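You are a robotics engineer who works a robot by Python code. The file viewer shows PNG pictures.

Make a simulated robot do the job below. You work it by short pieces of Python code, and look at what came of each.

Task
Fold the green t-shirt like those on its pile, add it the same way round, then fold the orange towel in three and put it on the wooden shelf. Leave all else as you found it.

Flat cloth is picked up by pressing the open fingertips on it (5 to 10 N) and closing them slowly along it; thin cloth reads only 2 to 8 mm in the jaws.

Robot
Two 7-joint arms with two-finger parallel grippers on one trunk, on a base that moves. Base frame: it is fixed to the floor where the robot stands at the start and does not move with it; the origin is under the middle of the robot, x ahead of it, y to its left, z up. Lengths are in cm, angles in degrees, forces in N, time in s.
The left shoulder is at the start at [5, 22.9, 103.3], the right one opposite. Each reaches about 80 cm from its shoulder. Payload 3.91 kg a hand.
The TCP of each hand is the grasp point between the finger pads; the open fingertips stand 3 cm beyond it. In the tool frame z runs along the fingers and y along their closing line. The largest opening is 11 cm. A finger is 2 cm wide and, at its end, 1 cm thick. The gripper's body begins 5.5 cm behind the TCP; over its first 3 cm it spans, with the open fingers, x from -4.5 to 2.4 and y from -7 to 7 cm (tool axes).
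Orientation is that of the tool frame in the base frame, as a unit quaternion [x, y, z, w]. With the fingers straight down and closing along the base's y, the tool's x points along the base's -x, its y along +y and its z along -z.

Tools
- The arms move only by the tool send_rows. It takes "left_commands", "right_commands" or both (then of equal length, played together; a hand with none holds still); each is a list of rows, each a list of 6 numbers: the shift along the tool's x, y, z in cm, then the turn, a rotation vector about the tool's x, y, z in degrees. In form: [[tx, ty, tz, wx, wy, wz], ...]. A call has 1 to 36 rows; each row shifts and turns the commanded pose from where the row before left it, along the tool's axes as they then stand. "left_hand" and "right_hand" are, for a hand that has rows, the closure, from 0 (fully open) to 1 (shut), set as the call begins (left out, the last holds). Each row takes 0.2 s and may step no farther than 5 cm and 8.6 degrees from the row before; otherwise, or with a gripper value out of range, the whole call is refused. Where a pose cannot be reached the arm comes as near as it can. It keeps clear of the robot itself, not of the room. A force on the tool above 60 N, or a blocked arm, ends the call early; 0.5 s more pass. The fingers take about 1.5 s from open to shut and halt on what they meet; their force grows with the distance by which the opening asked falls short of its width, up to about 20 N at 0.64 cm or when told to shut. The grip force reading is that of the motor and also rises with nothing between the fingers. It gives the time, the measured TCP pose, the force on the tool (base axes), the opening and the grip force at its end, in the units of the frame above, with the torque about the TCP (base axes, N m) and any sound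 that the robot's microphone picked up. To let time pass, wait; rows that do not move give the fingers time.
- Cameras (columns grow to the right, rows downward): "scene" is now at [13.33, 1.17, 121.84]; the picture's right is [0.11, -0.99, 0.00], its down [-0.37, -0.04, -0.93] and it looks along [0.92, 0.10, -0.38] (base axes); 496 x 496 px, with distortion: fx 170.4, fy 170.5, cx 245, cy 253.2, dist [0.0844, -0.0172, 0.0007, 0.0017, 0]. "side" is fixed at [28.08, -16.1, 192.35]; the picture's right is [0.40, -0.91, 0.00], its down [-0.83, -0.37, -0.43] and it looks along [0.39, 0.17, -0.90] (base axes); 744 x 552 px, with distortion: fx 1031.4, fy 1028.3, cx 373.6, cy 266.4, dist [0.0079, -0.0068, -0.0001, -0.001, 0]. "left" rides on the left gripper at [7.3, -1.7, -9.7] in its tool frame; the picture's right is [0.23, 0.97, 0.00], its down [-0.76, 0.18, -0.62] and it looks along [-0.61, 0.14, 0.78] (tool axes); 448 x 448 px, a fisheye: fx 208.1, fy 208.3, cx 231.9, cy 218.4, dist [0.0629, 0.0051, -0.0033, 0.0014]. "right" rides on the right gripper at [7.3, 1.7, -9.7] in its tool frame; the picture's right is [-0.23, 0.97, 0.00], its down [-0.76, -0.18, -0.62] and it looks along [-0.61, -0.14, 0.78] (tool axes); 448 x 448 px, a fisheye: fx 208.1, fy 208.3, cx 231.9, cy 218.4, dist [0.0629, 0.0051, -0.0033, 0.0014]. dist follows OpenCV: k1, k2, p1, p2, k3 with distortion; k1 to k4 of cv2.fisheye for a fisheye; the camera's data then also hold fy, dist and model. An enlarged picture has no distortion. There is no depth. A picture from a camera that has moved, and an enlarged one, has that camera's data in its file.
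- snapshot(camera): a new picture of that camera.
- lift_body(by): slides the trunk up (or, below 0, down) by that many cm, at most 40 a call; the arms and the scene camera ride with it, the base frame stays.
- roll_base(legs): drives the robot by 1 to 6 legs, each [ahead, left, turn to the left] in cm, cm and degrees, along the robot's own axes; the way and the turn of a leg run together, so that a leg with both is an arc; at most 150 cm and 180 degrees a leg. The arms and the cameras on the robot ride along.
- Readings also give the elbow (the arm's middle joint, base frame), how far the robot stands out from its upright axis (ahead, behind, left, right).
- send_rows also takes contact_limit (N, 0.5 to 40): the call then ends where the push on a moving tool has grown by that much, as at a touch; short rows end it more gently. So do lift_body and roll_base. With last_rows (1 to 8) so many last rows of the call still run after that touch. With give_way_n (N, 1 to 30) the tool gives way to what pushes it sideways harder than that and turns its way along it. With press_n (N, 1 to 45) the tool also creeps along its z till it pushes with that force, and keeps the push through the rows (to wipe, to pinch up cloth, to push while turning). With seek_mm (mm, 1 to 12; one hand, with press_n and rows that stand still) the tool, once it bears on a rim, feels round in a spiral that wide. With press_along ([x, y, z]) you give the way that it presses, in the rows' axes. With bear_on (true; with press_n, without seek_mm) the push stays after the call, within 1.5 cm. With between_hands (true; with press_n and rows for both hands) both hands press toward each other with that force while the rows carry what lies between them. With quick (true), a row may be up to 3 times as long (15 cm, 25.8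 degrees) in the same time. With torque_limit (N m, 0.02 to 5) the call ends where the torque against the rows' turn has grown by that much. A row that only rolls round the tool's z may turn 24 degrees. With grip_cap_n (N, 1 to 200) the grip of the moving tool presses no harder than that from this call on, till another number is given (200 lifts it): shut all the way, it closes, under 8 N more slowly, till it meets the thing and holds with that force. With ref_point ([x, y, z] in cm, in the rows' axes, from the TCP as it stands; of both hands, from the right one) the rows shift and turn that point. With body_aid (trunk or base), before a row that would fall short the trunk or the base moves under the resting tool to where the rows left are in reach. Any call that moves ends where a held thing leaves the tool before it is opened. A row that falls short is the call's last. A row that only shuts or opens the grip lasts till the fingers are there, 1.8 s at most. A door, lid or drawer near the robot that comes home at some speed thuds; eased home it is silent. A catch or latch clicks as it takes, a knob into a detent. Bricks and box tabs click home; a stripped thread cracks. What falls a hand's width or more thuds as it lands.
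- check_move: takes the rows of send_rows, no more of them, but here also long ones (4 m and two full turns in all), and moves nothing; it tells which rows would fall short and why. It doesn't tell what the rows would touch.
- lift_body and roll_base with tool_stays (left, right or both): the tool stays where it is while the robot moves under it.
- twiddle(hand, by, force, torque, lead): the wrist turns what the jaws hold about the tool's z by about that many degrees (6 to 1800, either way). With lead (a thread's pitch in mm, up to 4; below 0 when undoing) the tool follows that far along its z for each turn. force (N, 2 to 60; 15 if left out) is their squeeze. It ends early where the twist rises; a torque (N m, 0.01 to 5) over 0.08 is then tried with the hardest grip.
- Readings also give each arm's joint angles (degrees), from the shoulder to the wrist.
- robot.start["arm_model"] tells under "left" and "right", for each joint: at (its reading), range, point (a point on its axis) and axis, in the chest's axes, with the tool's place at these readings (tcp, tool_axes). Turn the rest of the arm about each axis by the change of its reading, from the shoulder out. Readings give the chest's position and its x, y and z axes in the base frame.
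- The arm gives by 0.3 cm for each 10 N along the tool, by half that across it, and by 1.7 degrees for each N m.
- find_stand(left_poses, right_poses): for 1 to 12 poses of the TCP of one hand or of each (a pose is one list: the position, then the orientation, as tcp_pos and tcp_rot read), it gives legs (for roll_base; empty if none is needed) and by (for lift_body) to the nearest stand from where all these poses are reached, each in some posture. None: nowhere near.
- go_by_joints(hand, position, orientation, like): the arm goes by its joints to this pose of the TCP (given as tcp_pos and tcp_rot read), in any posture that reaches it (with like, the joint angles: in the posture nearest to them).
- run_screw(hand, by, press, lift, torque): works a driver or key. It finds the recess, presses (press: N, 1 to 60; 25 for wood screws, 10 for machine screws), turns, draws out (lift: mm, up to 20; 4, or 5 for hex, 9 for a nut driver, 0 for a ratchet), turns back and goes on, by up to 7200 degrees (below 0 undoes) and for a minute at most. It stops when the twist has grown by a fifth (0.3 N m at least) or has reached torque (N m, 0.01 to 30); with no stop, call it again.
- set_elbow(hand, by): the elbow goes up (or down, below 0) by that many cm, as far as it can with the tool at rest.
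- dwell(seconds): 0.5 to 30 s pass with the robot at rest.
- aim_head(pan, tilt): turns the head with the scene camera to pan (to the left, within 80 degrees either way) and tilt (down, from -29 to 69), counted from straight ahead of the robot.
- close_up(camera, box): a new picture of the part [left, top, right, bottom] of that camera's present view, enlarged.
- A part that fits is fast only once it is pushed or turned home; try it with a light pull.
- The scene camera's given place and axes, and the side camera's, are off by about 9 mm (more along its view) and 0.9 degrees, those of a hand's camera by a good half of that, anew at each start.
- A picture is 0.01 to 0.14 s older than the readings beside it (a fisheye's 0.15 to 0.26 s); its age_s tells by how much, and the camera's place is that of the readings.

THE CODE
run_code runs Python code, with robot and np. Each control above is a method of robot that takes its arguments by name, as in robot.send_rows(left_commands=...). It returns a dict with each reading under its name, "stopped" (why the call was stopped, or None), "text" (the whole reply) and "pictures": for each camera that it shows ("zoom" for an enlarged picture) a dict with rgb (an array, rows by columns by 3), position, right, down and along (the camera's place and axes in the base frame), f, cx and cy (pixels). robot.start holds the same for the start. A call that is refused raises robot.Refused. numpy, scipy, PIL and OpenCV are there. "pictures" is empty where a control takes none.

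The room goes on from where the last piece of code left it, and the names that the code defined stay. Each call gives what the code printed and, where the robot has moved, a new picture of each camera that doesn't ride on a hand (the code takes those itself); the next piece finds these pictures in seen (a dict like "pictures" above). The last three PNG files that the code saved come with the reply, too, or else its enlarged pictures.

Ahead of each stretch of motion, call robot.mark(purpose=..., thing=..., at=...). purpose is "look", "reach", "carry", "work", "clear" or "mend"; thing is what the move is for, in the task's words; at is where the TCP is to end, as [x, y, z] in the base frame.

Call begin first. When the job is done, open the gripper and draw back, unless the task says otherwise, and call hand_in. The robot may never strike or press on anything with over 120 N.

Request:
begin()

```text
The code runs in /workdir/runs/start0.
t: 0.0
left_tcp_pos: [53.95, 19.95, 102.43]
left_tcp_rot: [-0.003, 1.0, 0.001, 0.0]
left_force: [0.0, 0.0, 0.0]
left_wrist_torque: [0.0, 0.0, 0.0]
left_finger_gap: 11.0
left_finger_force: 0.0
left_joint angles: [120.5, 29.6, -108.1, 69.9, 115.2, -97.2, 38.1]
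left_elbow: [29.3, 36.59, 116.88]
right_tcp_pos: [39.94, -12.48, 99.41]
right_tcp_rot: [0.0, 1.0, -0.005, 0.001]
right_force: [0.0, 0.0, 0.0]
right_wrist_torque: [0.0, 0.0, 0.0]
right_finger_gap: 11.0
right_finger_force: 0.0
right_joint angles: [114.9, 36.7, -91.7, 107.0, -67.3, 97.2, -108.7]
right_elbow: [28.69, -39.79, 114.1]
trunk travel left (down, up): [-25.3, 25.0]
robot x, y, heading: [0.23, -0.34, -0.1]
stands out: [59.0, 30.0, 44.0, 46.0]
chest position: [-0.01, 0.0, 103.24]
chest axes: [[1.0, 0.0, 0.0], [0.0, 1.0, 0.0], [0.0, 0.0, 1.0]]
head pan, tilt: [6.4, 22.0]
at 0 s; pictures: scene, side
```

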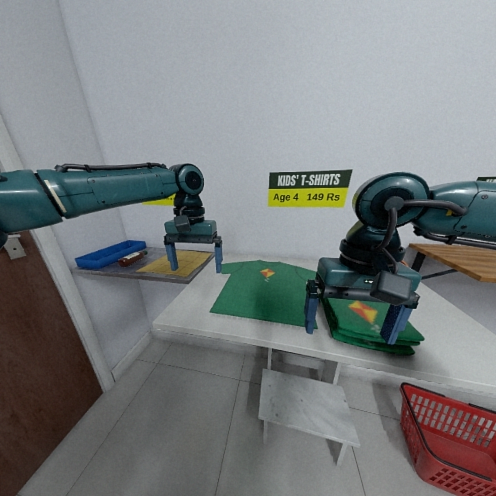

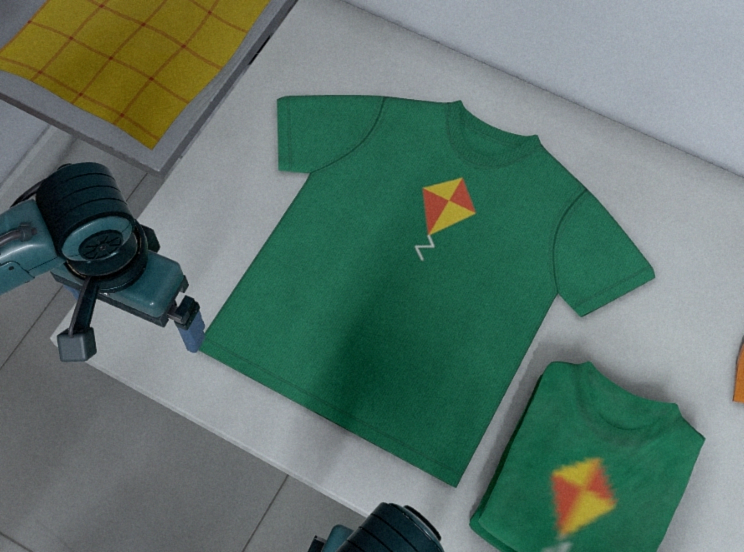

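```python
import cv2, json
from PIL import Image
print(robot.start.keys())
print(robot.start['pictures'].keys())
for k,v in robot.start['pictures'].items():
    print(k,{a:b for a,b in v.items() if a!='rgb'})
print(robot.start['arm_model'])
def save(p,name,scale=1):
    im=Image.fromarray(np.array(p['rgb'] if isinstance(p,dict) else p).astype(np.uint8))
    if scale!=1: im=im.resize((int(im.width*scale),int(im.height*scale)),Image.LANCZOS)
    im.save(name)
r=robot.close_up(camera='scene',box=[190,220,450,400]); z1=r['pictures']['zoom']; print({a:b for a,b in z1.items() if a!='rgb'}, z1['rgb'].shape)
save(z1,'z1.png')
r=robot.close_up(camera='scene',box=[340,200,496,380]); z2=r['pictures']['zoom']
save(z2,'z2.png')
r=robot.close_up(camera='side',box=[440,320,744,552]); z3=r['pictures']['zoom']
save(z3,'z3.png')
```

```text
dict_keys(['stopped', 'text', 't', 'left_tcp_pos', 'left_tcp_rot', 'left_force', 'left_wrist_torque', 'left_finger_gap', 'left_finger_force', 'left_joint angles', 'left_elbow', 'right_tcp_pos', 'right_tcp_rot', 'right_force', 'right_wrist_torque', 'right_finger_gap', 'right_finger_force', 'right_joint angles', 'right_elbow', 'trunk travel left (down, up)', 'robot x, y, heading', 'stands out', 'chest position', 'chest axes', 'head pan, tilt', 'pictures', 'arm_model'])
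dict_keys(['scene', 'right', 'left', 'side'])
scene {'position': array([ 13.33,   1.17, 121.84]), 'right': array([ 0.1119, -0.9937,  0.    ]), 'down': array([-0.3729, -0.042 , -0.9269]), 'along': array([ 0.9211,  0.1037, -0.3752]), 'f': 170.4, 'cx': 245.0, 'cy': 253.2, 'fy': 170.5, 'dist': array([ 0.0844, -0.0172,  0.0007,  0.0017,  0.    ]), 'model': 'radial', 'age_s': 0.097}
right {'position': array([ 32.58, -10.7 , 109.25]), 'right': array([ 0.2258,  0.9741, -0.009 ]), 'down': array([ 0.7609, -0.1706,  0.626 ]), 'along': array([ 0.6083, -0.1482, -0.7797]), 'f': 208.1, 'cx': 231.9, 'cy': 218.4, 'fy': 208.3, 'dist': array([ 0.0629,  0.0051, -0.0033,  0.0014]), 'model': 'fisheye', 'age_s': 0.205}
left {'position': array([ 46.61,  18.19, 112.15]), 'right': array([-0.2354,  0.9719,  0.0027]), 'down': array([0.7601, 0.1823, 0.6237]), 'along': array([ 0.6057,  0.1489, -0.7816]), 'f': 208.1, 'cx': 231.9, 'cy': 218.4, 'fy': 208.3, 'dist': array([ 0.0629,  0.0051, -0.0033,  0.0014]), 'model': 'fisheye', 'age_s': 0.207}
side {'position': array([ 28.08, -16.1 , 192.35]), 'right': array([ 0.4047, -0.9145,  0.    ]), 'down': array([-0.8257, -0.3654, -0.4298]), 'along': array([ 0.393 ,  0.1739, -0.9029]), 'f': 1031.4, 'cx': 373.6, 'cy': 266.4, 'fy': 1028.3, 'dist': array([ 0.0079, -0.0068, -0.0001, -0.001 ,  0.    ]), 'model': 'radial', 'age_s': 0.101}
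{'left': {'at': [120.49, 29.64, -108.1, 69.91, 115.19, -97.18, 38.06], 'range': [[-66.0, 170.0], [-23.0, 147.0], [-147.0, 147.0], [2.0, 144.0], [-164.0, 164.0], [-115.0, 115.0], [-172.0, 172.0]], 'point': [[5.0, 16.46, 0.0], [5.0, 22.9, 0.0], [11.97, 27.5, 4.1], [29.34, 36.58, 13.61], [37.91, 32.26, 15.65], [53.94, 19.9, 18.18], [53.94, 19.91, 12.68]], 'axis': [[0.0, -1.0, 0.0], [-0.5074, 0.0, 0.8617], [-0.749, -0.4945, -0.441], [0.3499, 0.2701, -0.897], [-0.7858, 0.6059, -0.1241], [-0.6104, -0.7921, -0.0021], [-0.0005, -0.0022, 1.0]], 'slides': [False, False, False, False, False, False, False], 'tcp': [53.95, 19.94, -0.82], 'tool_axes': [[-1.0, -0.0077, -0.0005], [-0.0077, 1.0, 0.0022], [0.0005, 0.0022, -1.0]]}, 'right': {'at': [114.86, 36.74, -91.68, 107.01, -67.3, 97.2, -108.74], 'range': [[-66.0, 170.0], [-23.0, 147.0], [-147.0, 147.0], [2.0, 144.0], [-164.0, 164.0], [-115.0, 115.0], [-172.0, 172.0]], 'point': [[5.0, -16.46, 0.0], [5.0, -22.9, 0.0], [11.76, -28.46, 3.13], [28.65, -39.84, 10.89], [33.42, -31.49, 12.79], [39.9, -12.29, 15.16], [39.91, -12.35, 9.66]], 'axis': [[0.0, -1.0, 0.0], [0.4204, 0.0, -0.9073], [0.7271, -0.5982, 0.3369], [-0.4043, 0.0235, 0.9143], [0.318, 0.9409, 0.1164], [-0.9472, 0.3207, -0.0051], [0.0019, -0.0101, -0.9999]], 'slides': [False, False, False, False, False, False, False], 'tcp': [39.94, -12.48, -3.84], 'tool_axes': [[-1.0, -0.0006, -0.0019], [-0.0005, 0.9999, -0.0102], [0.0019, -0.0101, -0.9999]]}}
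{'position': array([ 13.33,   1.17, 121.84]), 'right': array([ 0.1119, -0.9937,  0.    ]), 'down': array([-0.3729, -0.042 , -0.9269]), 'along': array([ 0.9211,  0.1037, -0.3752]), 'f': 347.2, 'cx': 110.9, 'cy': 139.7, 'age_s': 0.097} (496, 496, 3)
at 0 s; pictures: z1.png, z2.png, z3.png
```

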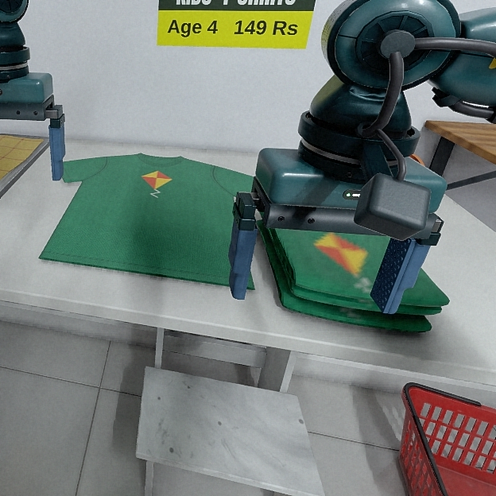

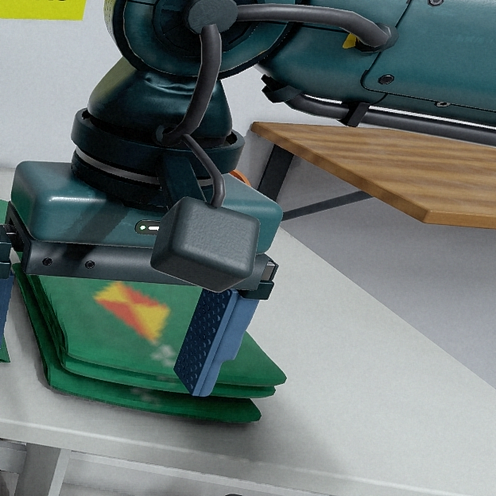

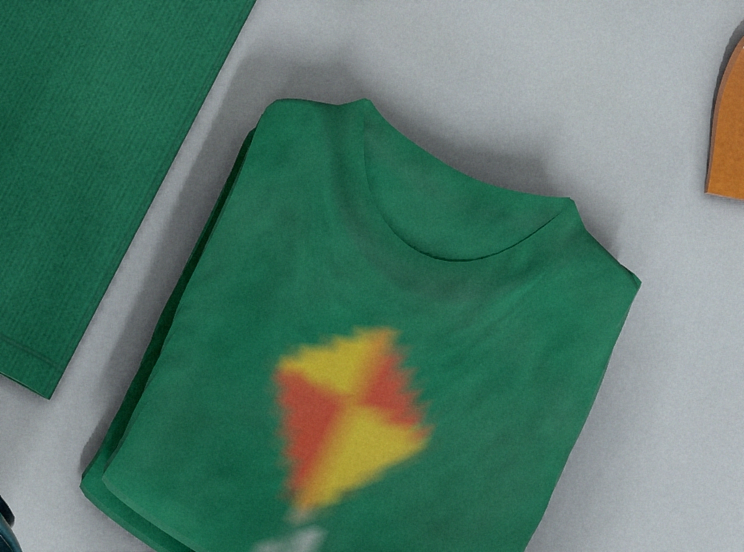

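```python
pl=robot.snapshot(camera='left')['pictures']['left']; pr=robot.snapshot(camera='right')['pictures']['right']
ps=robot.snapshot(camera='scene')['pictures']['scene']; pd=robot.snapshot(camera='side')['pictures']['side']
P0={'left':pl,'right':pr,'scene':ps,'side':pd}
save(pl,'l.png',2); save(pr,'r.png',2); save(ps,'s.png',2)
```

```text
at 0 s; pictures: l.png, r.png, s.png
```

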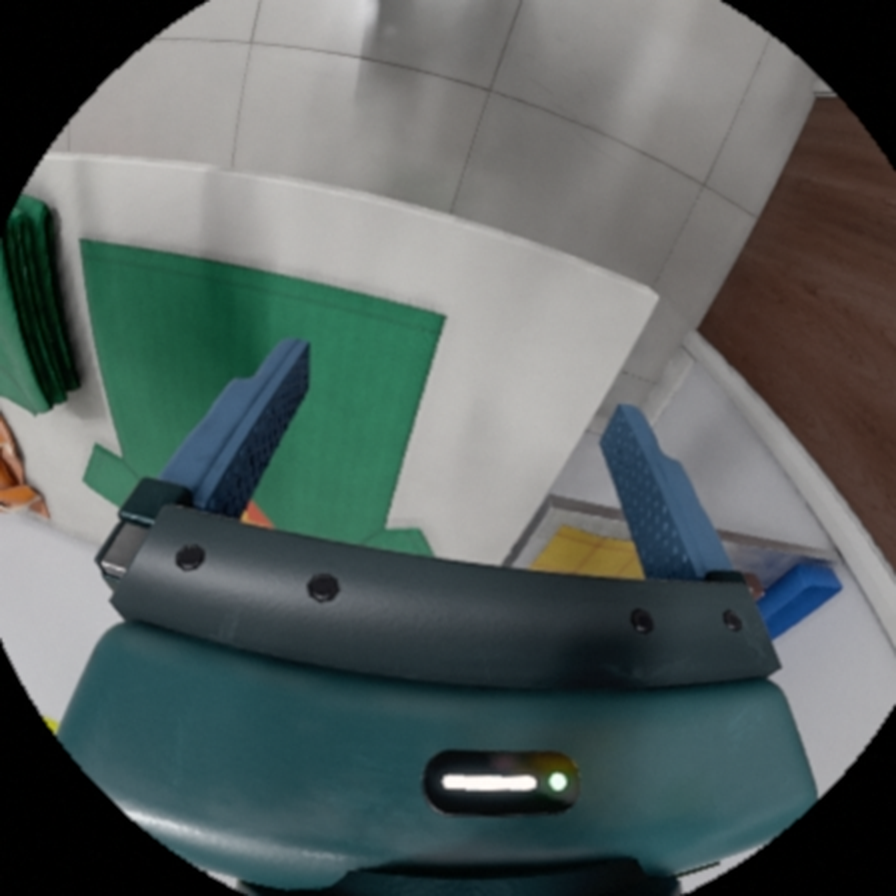

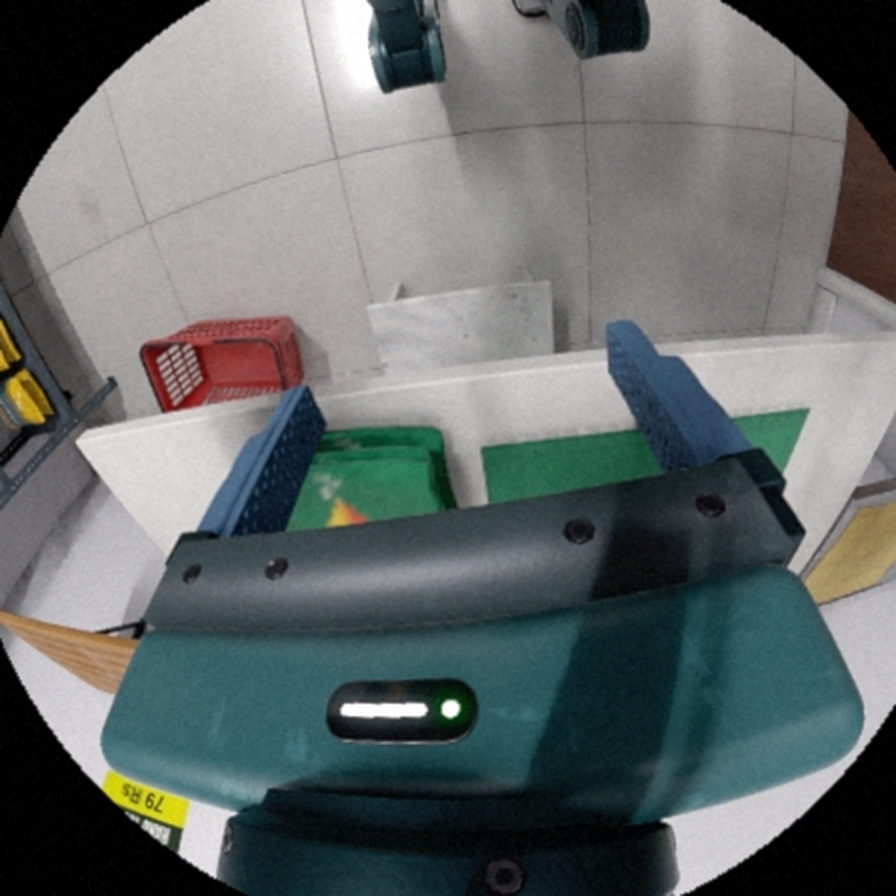

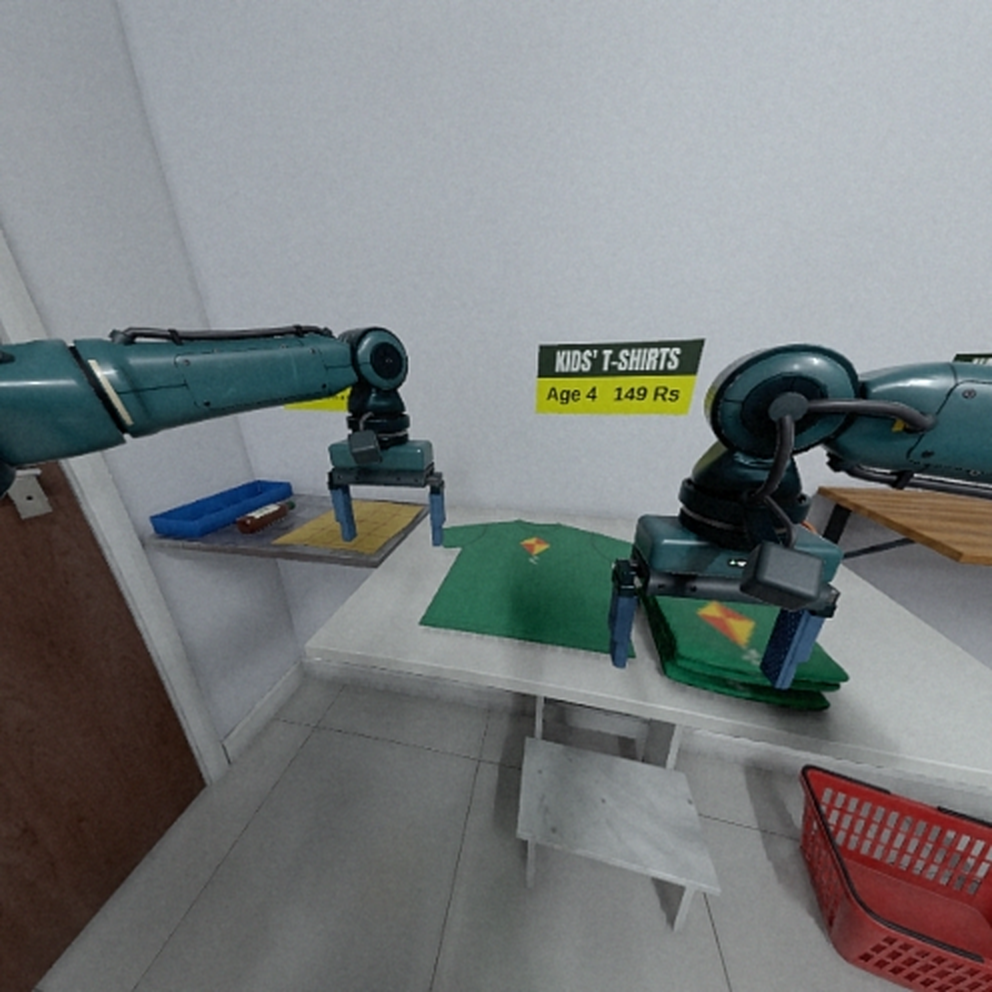

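```python
from scipy.spatial.transform import Rotation as Rot
np.set_printoptions(precision=2,suppress=True,linewidth=160)
def camR(p): return np.stack([p['right'],p['down'],p['along']],1)
def Kof(p): return np.array([[p['f'],0,p['cx']],[0,p.get('fy',p['f']),p['cy']],[0,0,1.]])
def ray(p,uv):
    uv=np.array(uv,float).reshape(-1,1,2)
    m=p.get('model')
    if m=='fisheye': n=cv2.fisheye.undistortPoints(uv,Kof(p),np.array(p['dist'],float))
    elif m=='radial': n=cv2.undistortPointsIter(uv,Kof(p),np.array(p['dist'],float),None,None,(3,100,1e-9))
    else: n=cv2.undistortPoints(uv,Kof(p),None)
    n=n.reshape(-1,2); d=np.c_[n,np.ones(len(n))]@camR(p).T
    return d/np.linalg.norm(d,axis=1,keepdims=True)
def onz(p,uv,z):
    d=ray(p,uv); o=np.array(p['position']); return o+d*((z-o[2])/d[:,2])[:,None]
def proj(p,X):
    X=np.array(X,float).reshape(-1,3); c=(X-p['position'])@camR(p)
    m=p.get('model')
    if m=='fisheye':
        r=np.hypot(c[:,0],c[:,1])+1e-12; th=np.arctan2(r,c[:,2]); k=p['dist']
        td=th*(1+k[0]*th**2+k[1]*th**4+k[2]*th**6+k[3]*th**8); x=c[:,0]/r*td; y=c[:,1]/r*td
    else:
        x=c[:,0]/c[:,2]; y=c[:,1]/c[:,2]
        if m=='radial':
            k=p['dist']; r2=x*x+y*y; f=1+k[0]*r2+k[1]*r2**2+k[4]*r2**3
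            x,y=x*f+2*k[2]*x*y+k[3]*(r2+2*x*x), y*f+k[2]*(r2+2*y*y)+2*k[3]*x*y
            x=np.where(r2>4.2,1e3,x)
        x=np.where(c[:,2]<=0,1e3,x)
    return np.c_[x*p['f']+p['cx'],y*p.get('fy',p['f'])+p['cy']]
def tri(obs):
    A=np.zeros((3,3)); b=np.zeros(3); L=[]
    for p,uv in obs:
        d=ray(p,uv)[0]; M=np.eye(3)-np.outer(d,d); A+=M; b+=M@p['position']; L.append((M,p['position']))
    X=np.linalg.solve(A,b); return X,[round(float(np.linalg.norm(M@(X-o))),2) for M,o in L]
# hem left corner
print(tri([(pd,(200,350)),(ps,(209.5,312)),(pl,(222.5,158)),(pr,(404.5,204.5))]))
print(tri([(pd,(456,487)),(pl,(40,119.5)),(pr,(241,224))]))
print('table corner',tri([(pd,(50,340)),(ps,(152.5,323.5)),(pl,(329,147))]))
print('sleeve L lower',tri([(pd,(279,171)),(ps,(222,273)),(pl,(210,265))]))
print('sleeve R lower',tri([(pd,(582,317)),(pl,(48,222))]))
```

```text
(array([59.38, 19.35, 80.25]), [0.51, 0.59, 0.5, 0.21])
(array([ 56.36, -14.14,  80.95]), [0.73, 0.59, 0.65])
table corner (array([52.91, 35.72, 80.54]), [0.16, 0.62, 0.46])
sleeve L lower (array([83.5 , 21.13, 82.51]), [0.35, 1.0, 1.05])
sleeve R lower (array([ 80.92, -19.22,  81.52]), [0.78, 0.78])
at 0 s; pictures: none, as the robot has not moved
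```

```python
from PIL import ImageDraw
def ortho(p,z,xr=(45,115),yr=(-60,45),s=10,name=None,grid=5):
    xs=np.arange(xr[1],xr[0],-1/s); ys=np.arange(yr[1],yr[0],-1/s)
    Y,X=np.meshgrid(ys,xs); uv=proj(p,np.c_[X.ravel(),Y.ravel(),np.full(X.size,z)]).reshape(*X.shape,2).astype(np.float32)
    im=cv2.remap(np.array(p['rgb']).astype(np.uint8),uv[...,0],uv[...,1],cv2.INTER_CUBIC)
    raw=im.copy()
    if name:
        I=Image.fromarray(im); d=ImageDraw.Draw(I,'RGBA')
        if grid:
            for x in np.arange(np.ceil(xr[0]/grid)*grid,xr[1],grid):
                d.line([(0,(xr[1]-x)*s),(I.width,(xr[1]-x)*s)],fill=(255,255,255,70)); d.text((2,(xr[1]-x)*s-10),'%g'%x,fill=(255,255,0,255))
            for y in np.arange(np.ceil(yr[0]/grid)*grid,yr[1],grid):
                d.line([((yr[1]-y)*s,0),((yr[1]-y)*s,I.height)],fill=(255,255,255,70)); d.text(((yr[1]-y)*s+2,2),'%g'%y,fill=(255,255,0,255))
        I.save(name)
    return raw
ortho(pd,80.7,name='o1.png')
r=robot.close_up(camera='left',box=[0,80,80,280]); zl=r['pictures']['zoom']; save(zl,'z1.png',2)
r=robot.close_up(camera='scene',box=[315,285,435,365]); zs=r['pictures']['zoom']; save(zs,'z2.png',2)
```

```text
at 0 s; pictures: o1.png, z1.png, z2.png
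```

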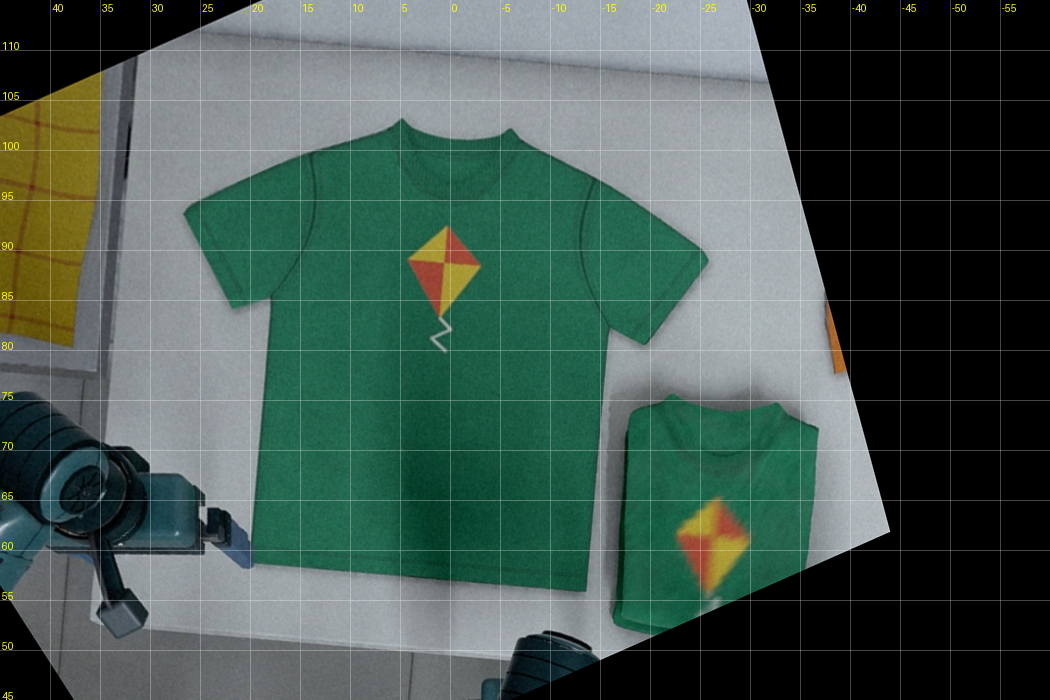

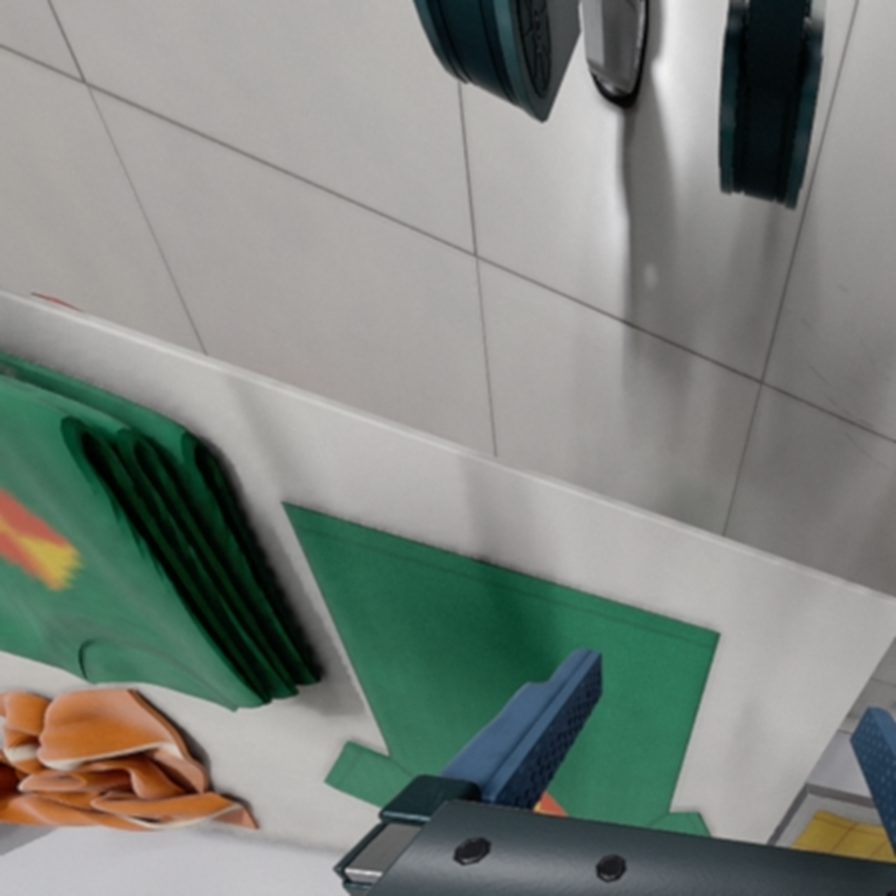

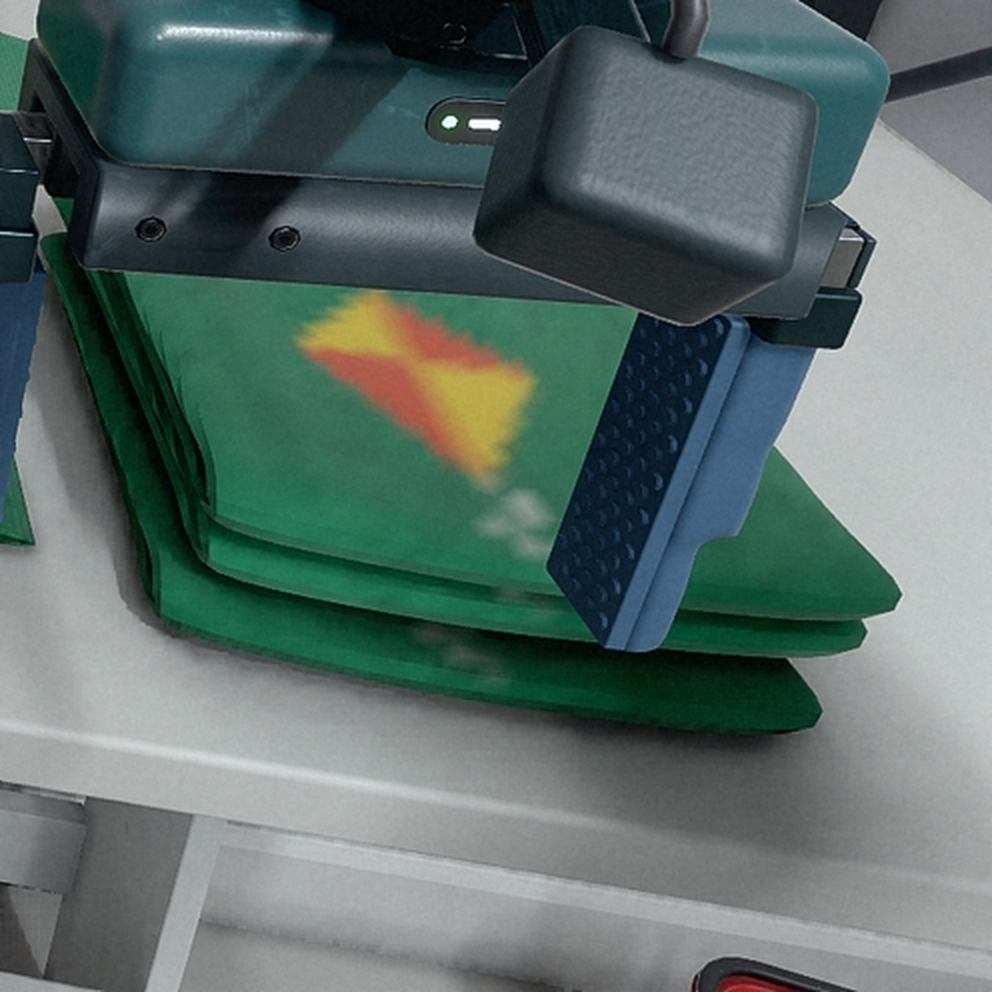

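```python
print('stool near L',tri([(ps,(517/2,835/2)),(pr,(551/2,281/2))]))
print('stool near R',tri([(ps,(720/2,890/2)),(pr,(368/2,306/2))]))
print('stool feet', onz(ps,[(531/2,886/2),(680/2,930/2)],0))
print('basket', tri([(ps,(803/2,768/2)),(pr,(300/2,390/2))]), onz(pr,[(290/2,318/2),(141/2,347/2)],25),onz(pr,[(290/2,318/2),(185/2,322/2)],0))
print('wheels',onz(pr,[(405/2,90/2),(610/2,55/2)],8), onz(pr,[(405/2,90/2),(610/2,55/2)],15))
print('table right corner',onz(pr,[(80/2,433/2)],80.5))
print('shelf near-left corner',tri([(ps,(962/2,557/2)),(pr,(0/2,612/2))]))
# pile
print('pile collar L',tri([(pd,(589,362)),(zl,(235/2,710/2))]))
print('pile top near-left',tri([(pd,(482,520)),(zl,(62/2,425/2)),(zs,(212/2,510/2))]))
print('pile kite tip',tri([(pd,(562,536)),(zs,(487/2,483/2)),(pr,(335/2,500/2))]))
print('pile kite left',tri([(pd,(552,473)),(zs,(298/2,343/2))]))
print('pile kite right',tri([(pd,(616,503)),(zs,(537/2,378/2))]))
ortho(pr,0,xr=(-20,100),yr=(-90,70),s=6,name='o1.png',grid=10)
ortho(pl,0,xr=(-20,100),yr=(-90,70),s=6,name='o2.png',grid=10)
r=robot.close_up(camera='right',box=[150,0,350,100]); save(r['pictures']['zoom'],'z1.png',2)
```

```text
stool near L (array([64.03,  0.84, 18.07]), [0.45, 0.45])
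stool near R (array([ 60.46, -41.21,  18.68]), [0.5, 0.5])
stool feet [[ 63.21  -3.35   0.  ]
 [ 60.63 -37.11   0.  ]]
basket (array([ 53.05, -37.85,  67.68]), [1.2, 1.2]) [[  56.42  -57.12   25.  ]
 [  50.23 -102.78   25.  ]] [[  63.5   -70.89    0.  ]
 [  53.55 -106.61   -0.  ]]
wheels [[ 17.03 -20.83   8.  ]
 [ 17.45  23.65   8.  ]] [[ 18.11 -20.13  15.  ]
 [ 18.5   21.27  15.  ]]
table right corner [[ 44.7  -59.56  80.5 ]]
shelf near-left corner (array([ 39.84, -29.78, 107.35]), [1.26, 1.26])
pile collar L (array([ 73.75, -21.64,  86.28]), [0.58, 0.58])
pile top near-left (array([ 52.84, -18.4 ,  86.41]), [1.08, 1.01, 1.27])
pile kite tip (array([ 53.08, -26.05,  88.09]), [1.08, 1.18, 0.15])
pile kite left (array([ 58.64, -23.05,  88.48]), [1.08, 1.08])
pile kite right (array([ 58.23, -30.08,  88.23]), [1.28, 1.28])
at 0 s; pictures: o1.png, o2.png, z1.png
```

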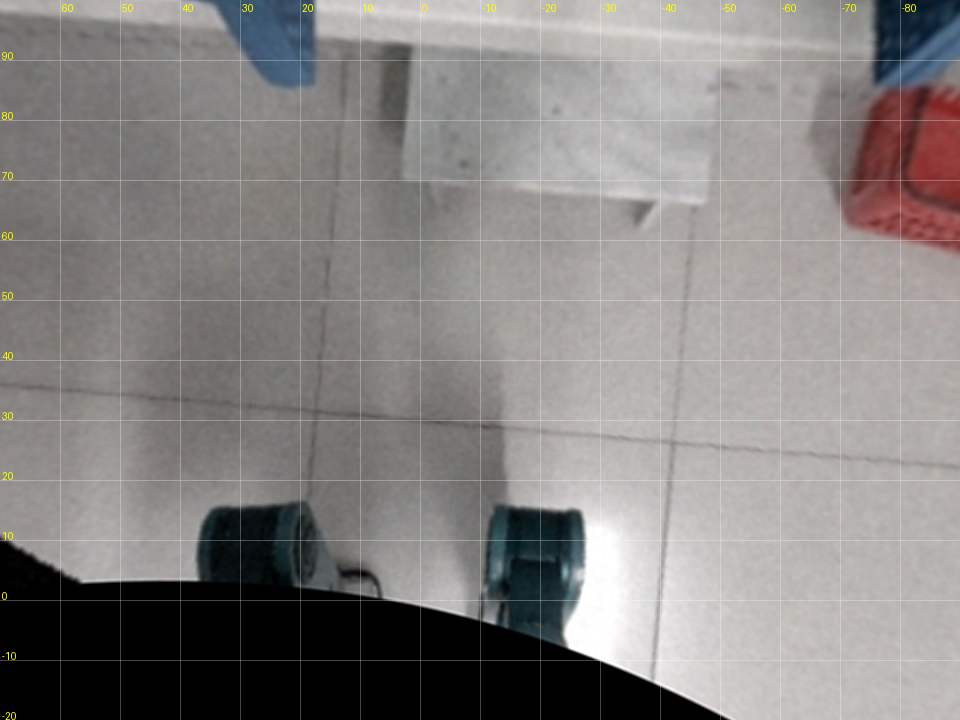

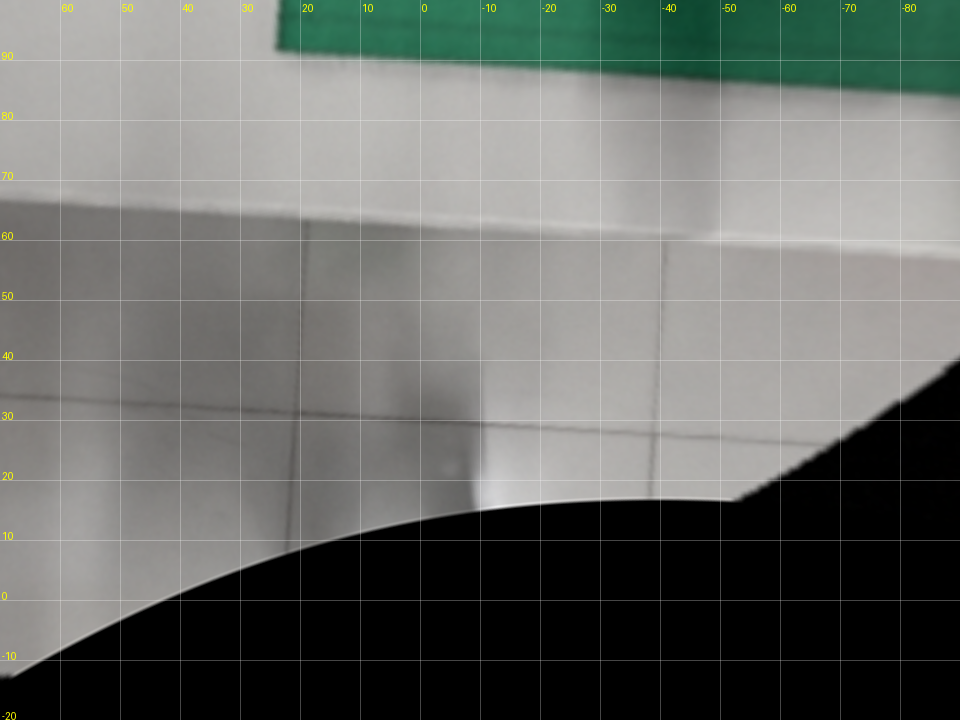

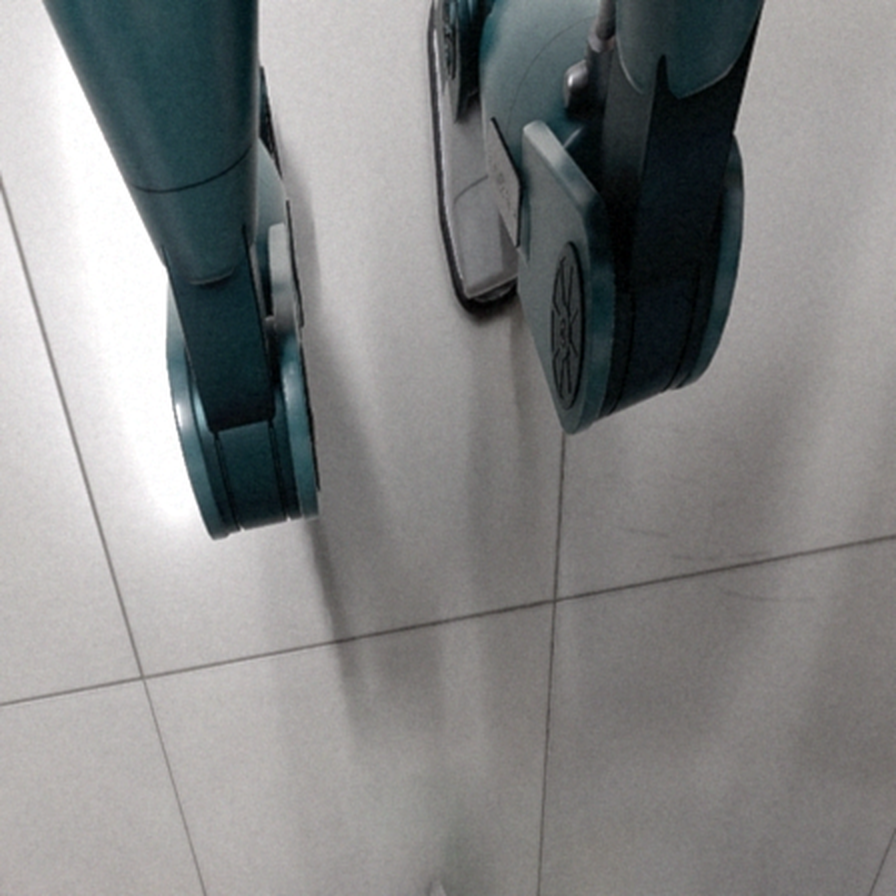

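```python
r=robot.close_up(camera='right',box=[100,0,400,60]); za=r['pictures']['zoom']; save(za,'z1.png',2); print({a:b for a,b in za.items() if a!='rgb'})
r=robot.close_up(camera='left',box=[0,0,200,60]); zb=r['pictures']['zoom']; save(zb,'z2.png',2); print({a:b for a,b in zb.items() if a!='rgb'})
r=robot.close_up(camera='left',box=[0,190,50,290]); zc=r['pictures']['zoom']; save(zc,'z3.png',2); print({a:b for a,b in zc.items() if a!='rgb'})
```

```text
{'position': array([ 32.58, -10.7 , 109.25]), 'right': array([ 0.23,  0.97, -0.01]), 'down': array([ 0.76, -0.17,  0.63]), 'along': array([ 0.61, -0.15, -0.78]), 'f': 104.5, 'cx': 223.8, 'cy': 223.8, 'age_s': 0.205}
{'position': array([ 46.61,  18.19, 112.15]), 'right': array([-0.24,  0.97,  0.  ]), 'down': array([0.76, 0.18, 0.62]), 'along': array([ 0.61,  0.15, -0.78]), 'f': 228.4, 'cx': 489.7, 'cy': 489.7, 'age_s': 0.207}
{'position': array([ 46.61,  18.19, 112.15]), 'right': array([-0.24,  0.97,  0.  ]), 'down': array([0.76, 0.18, 0.62]), 'along': array([ 0.61,  0.15, -0.78]), 'f': 586.4, 'cx': 1076.0, 'cy': 122.8, 'age_s': 0.207}
at 0 s; pictures: z1.png, z2.png, z3.png
```

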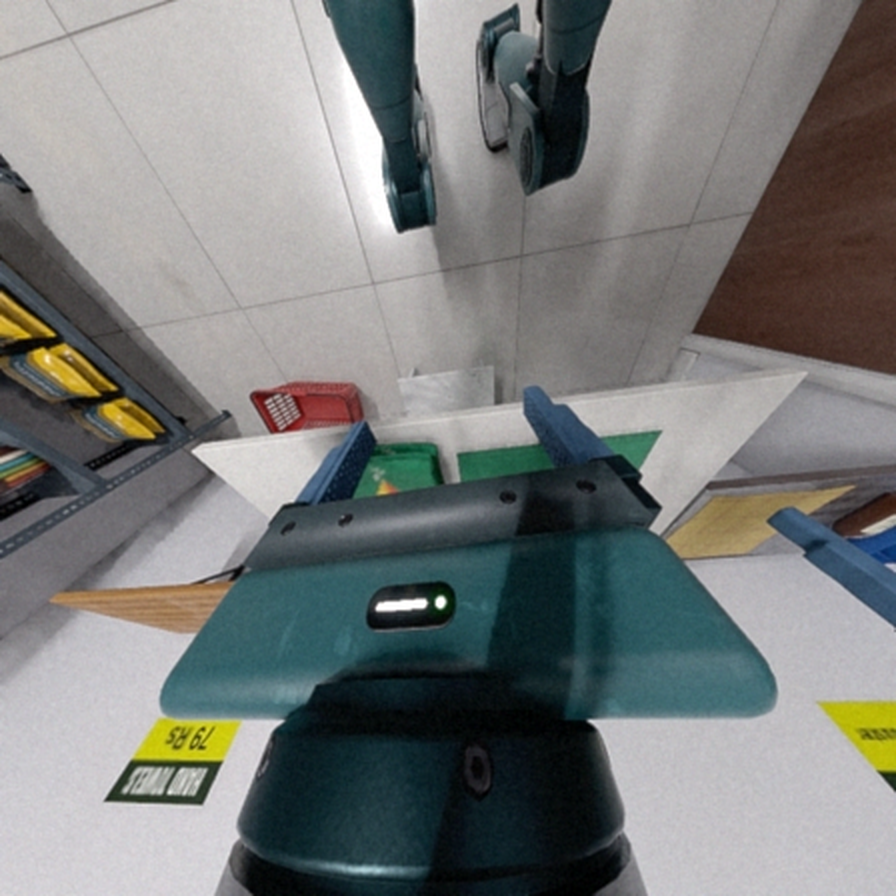

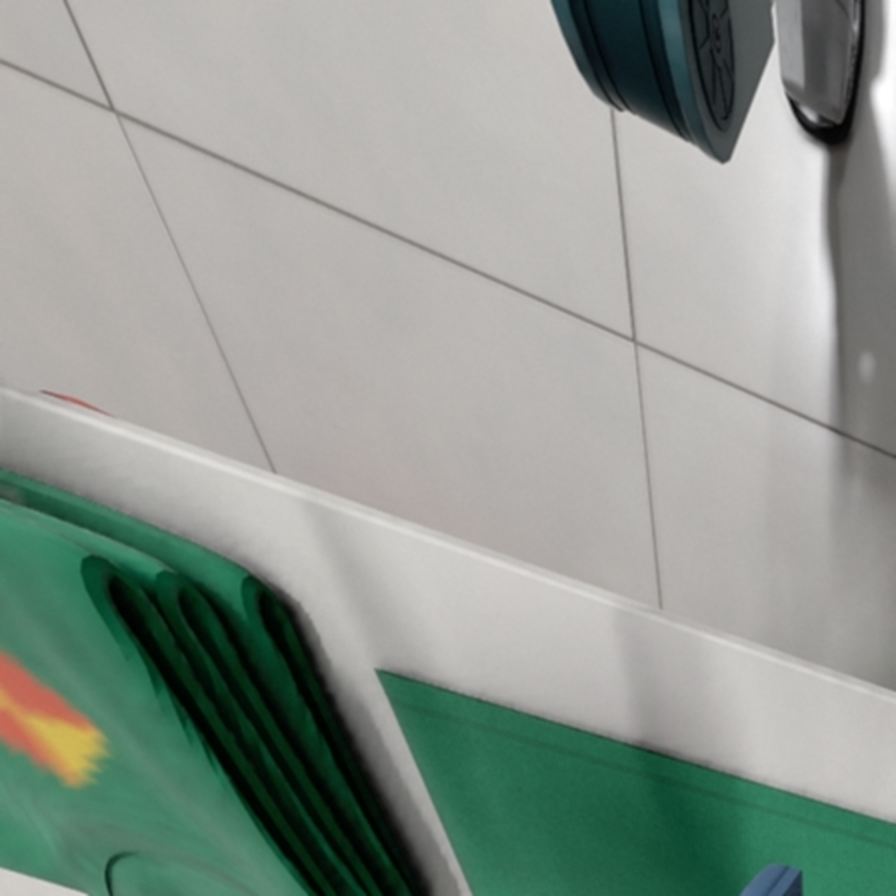

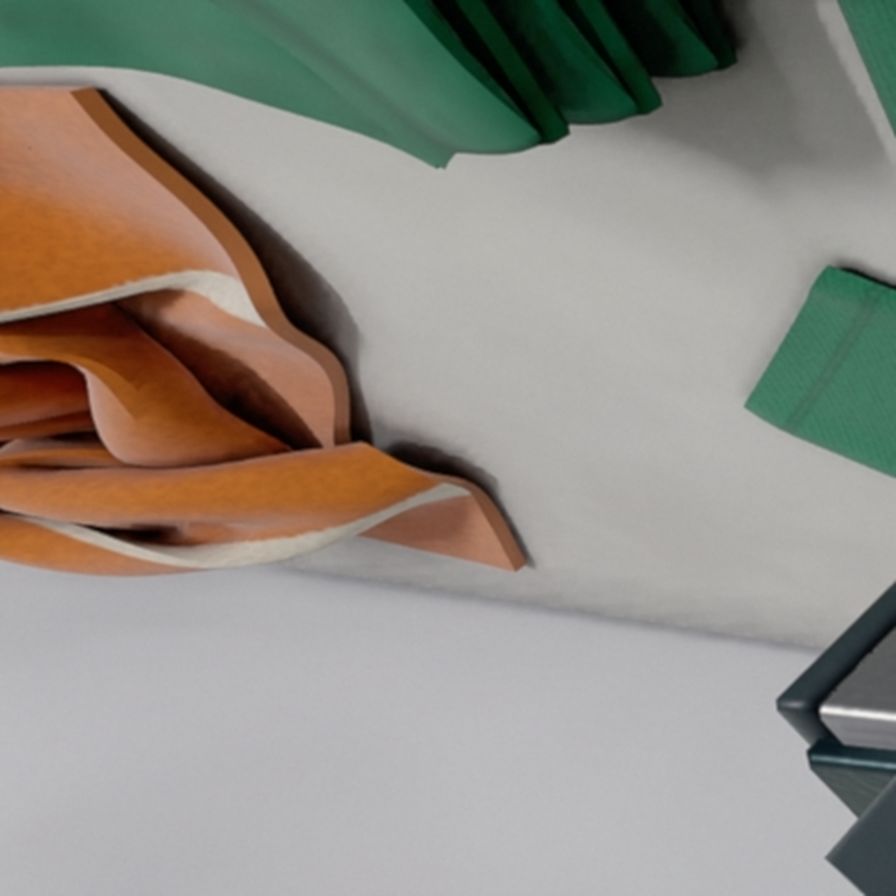

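```python
print('knee',tri([(za,(435/2,224/2)),(zb,(724/2,161/2))]))
print('foot',tri([(za,(492/2,152/2)),(zb,(830/2,143/2))]))
print('shelf corner',tri([(za,(50/2,598/2)),(ps,(962/2,557/2))]))
print('shelf far corner',tri([(za,(240/2,582/2)),(ps,(820/2,489/2))]))
print('table R corner',onz(za,[(192/2,449/2),(807/2,373/2)],80.5))
print('towel pts',onz(zc,[(522/2,570/2),(97/2,88/2),(360/2,443/2)],81))
def Rt(yaw=0,tilt=0,roll=0):
    # fingers down; tilt>0: fingers point toward heading yaw; roll about heading axis
    return Rot.from_euler('z',yaw,degrees=True)*Rot.from_euler('x',roll,degrees=True)*Rot.from_euler('y',-tilt,degrees=True)*Rot.from_quat([0,1,0,0])
print(Rt(0,30).as_matrix())
for tilt in (0,20,30,45):
    q=list(Rt(-5,tilt).as_quat()); z=Rt(-5,tilt).apply([0,0,1])
    r=robot.find_stand(left_poses=[list(np.array([97,14,80.5])-3*z)+q],right_poses=[list(np.array([95,-14.5,80.5])-3*z)+q])
    print(tilt,r['text'])
```

```text
knee (array([ 20.85, -11.89,  33.11]), [0.22, 0.22])
foot (array([18.4 ,  0.51, 42.77]), [2.57, 2.57])
shelf corner (array([ 39.58, -29.48, 107.54]), [1.2, 1.2])
shelf far corner (array([ 37.6 , -17.41, 110.67]), [3.38, 3.38])
table R corner [[ 45.26 -61.12  80.5 ]
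 [ 53.04  34.11  80.5 ]]
towel pts [[104.71 -40.34  81.  ]
 [ 79.4  -38.32  81.  ]
 [ 96.64 -41.55  81.  ]]
[[-0.87  0.    0.5 ]
 [ 0.    1.    0.  ]
 [-0.5   0.   -0.87]]
0 legs: None
by: None
20 legs: [[37.5, 22.5, 0.0]]
by: 0.0
30 legs: [[30.0, 0.0, 0.0]]
by: 0.0
45 legs: [[30.0, 0.0, 0.0]]
by: 0.0
at 0 s; pictures: scene, side
```

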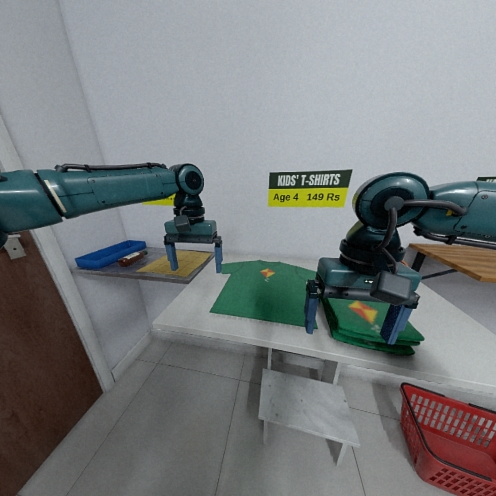

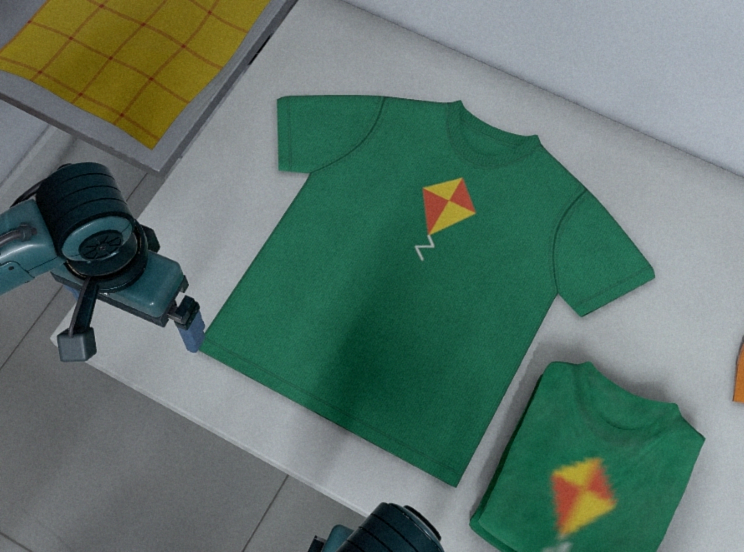

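```python
r=robot.close_up(camera='side',box=[420,80,570,190]); save(r['pictures']['zoom'],'z1.png',1.3)
r=robot.close_up(camera='scene',box=[200,255,310,345]); save(r['pictures']['zoom'],'z2.png',2)
r=robot.close_up(camera='left',box=[170,120,240,190]); save(r['pictures']['zoom'],'z3.png',2)
```

```text
at 0 s; pictures: z1.png, z2.png, z3.png
```

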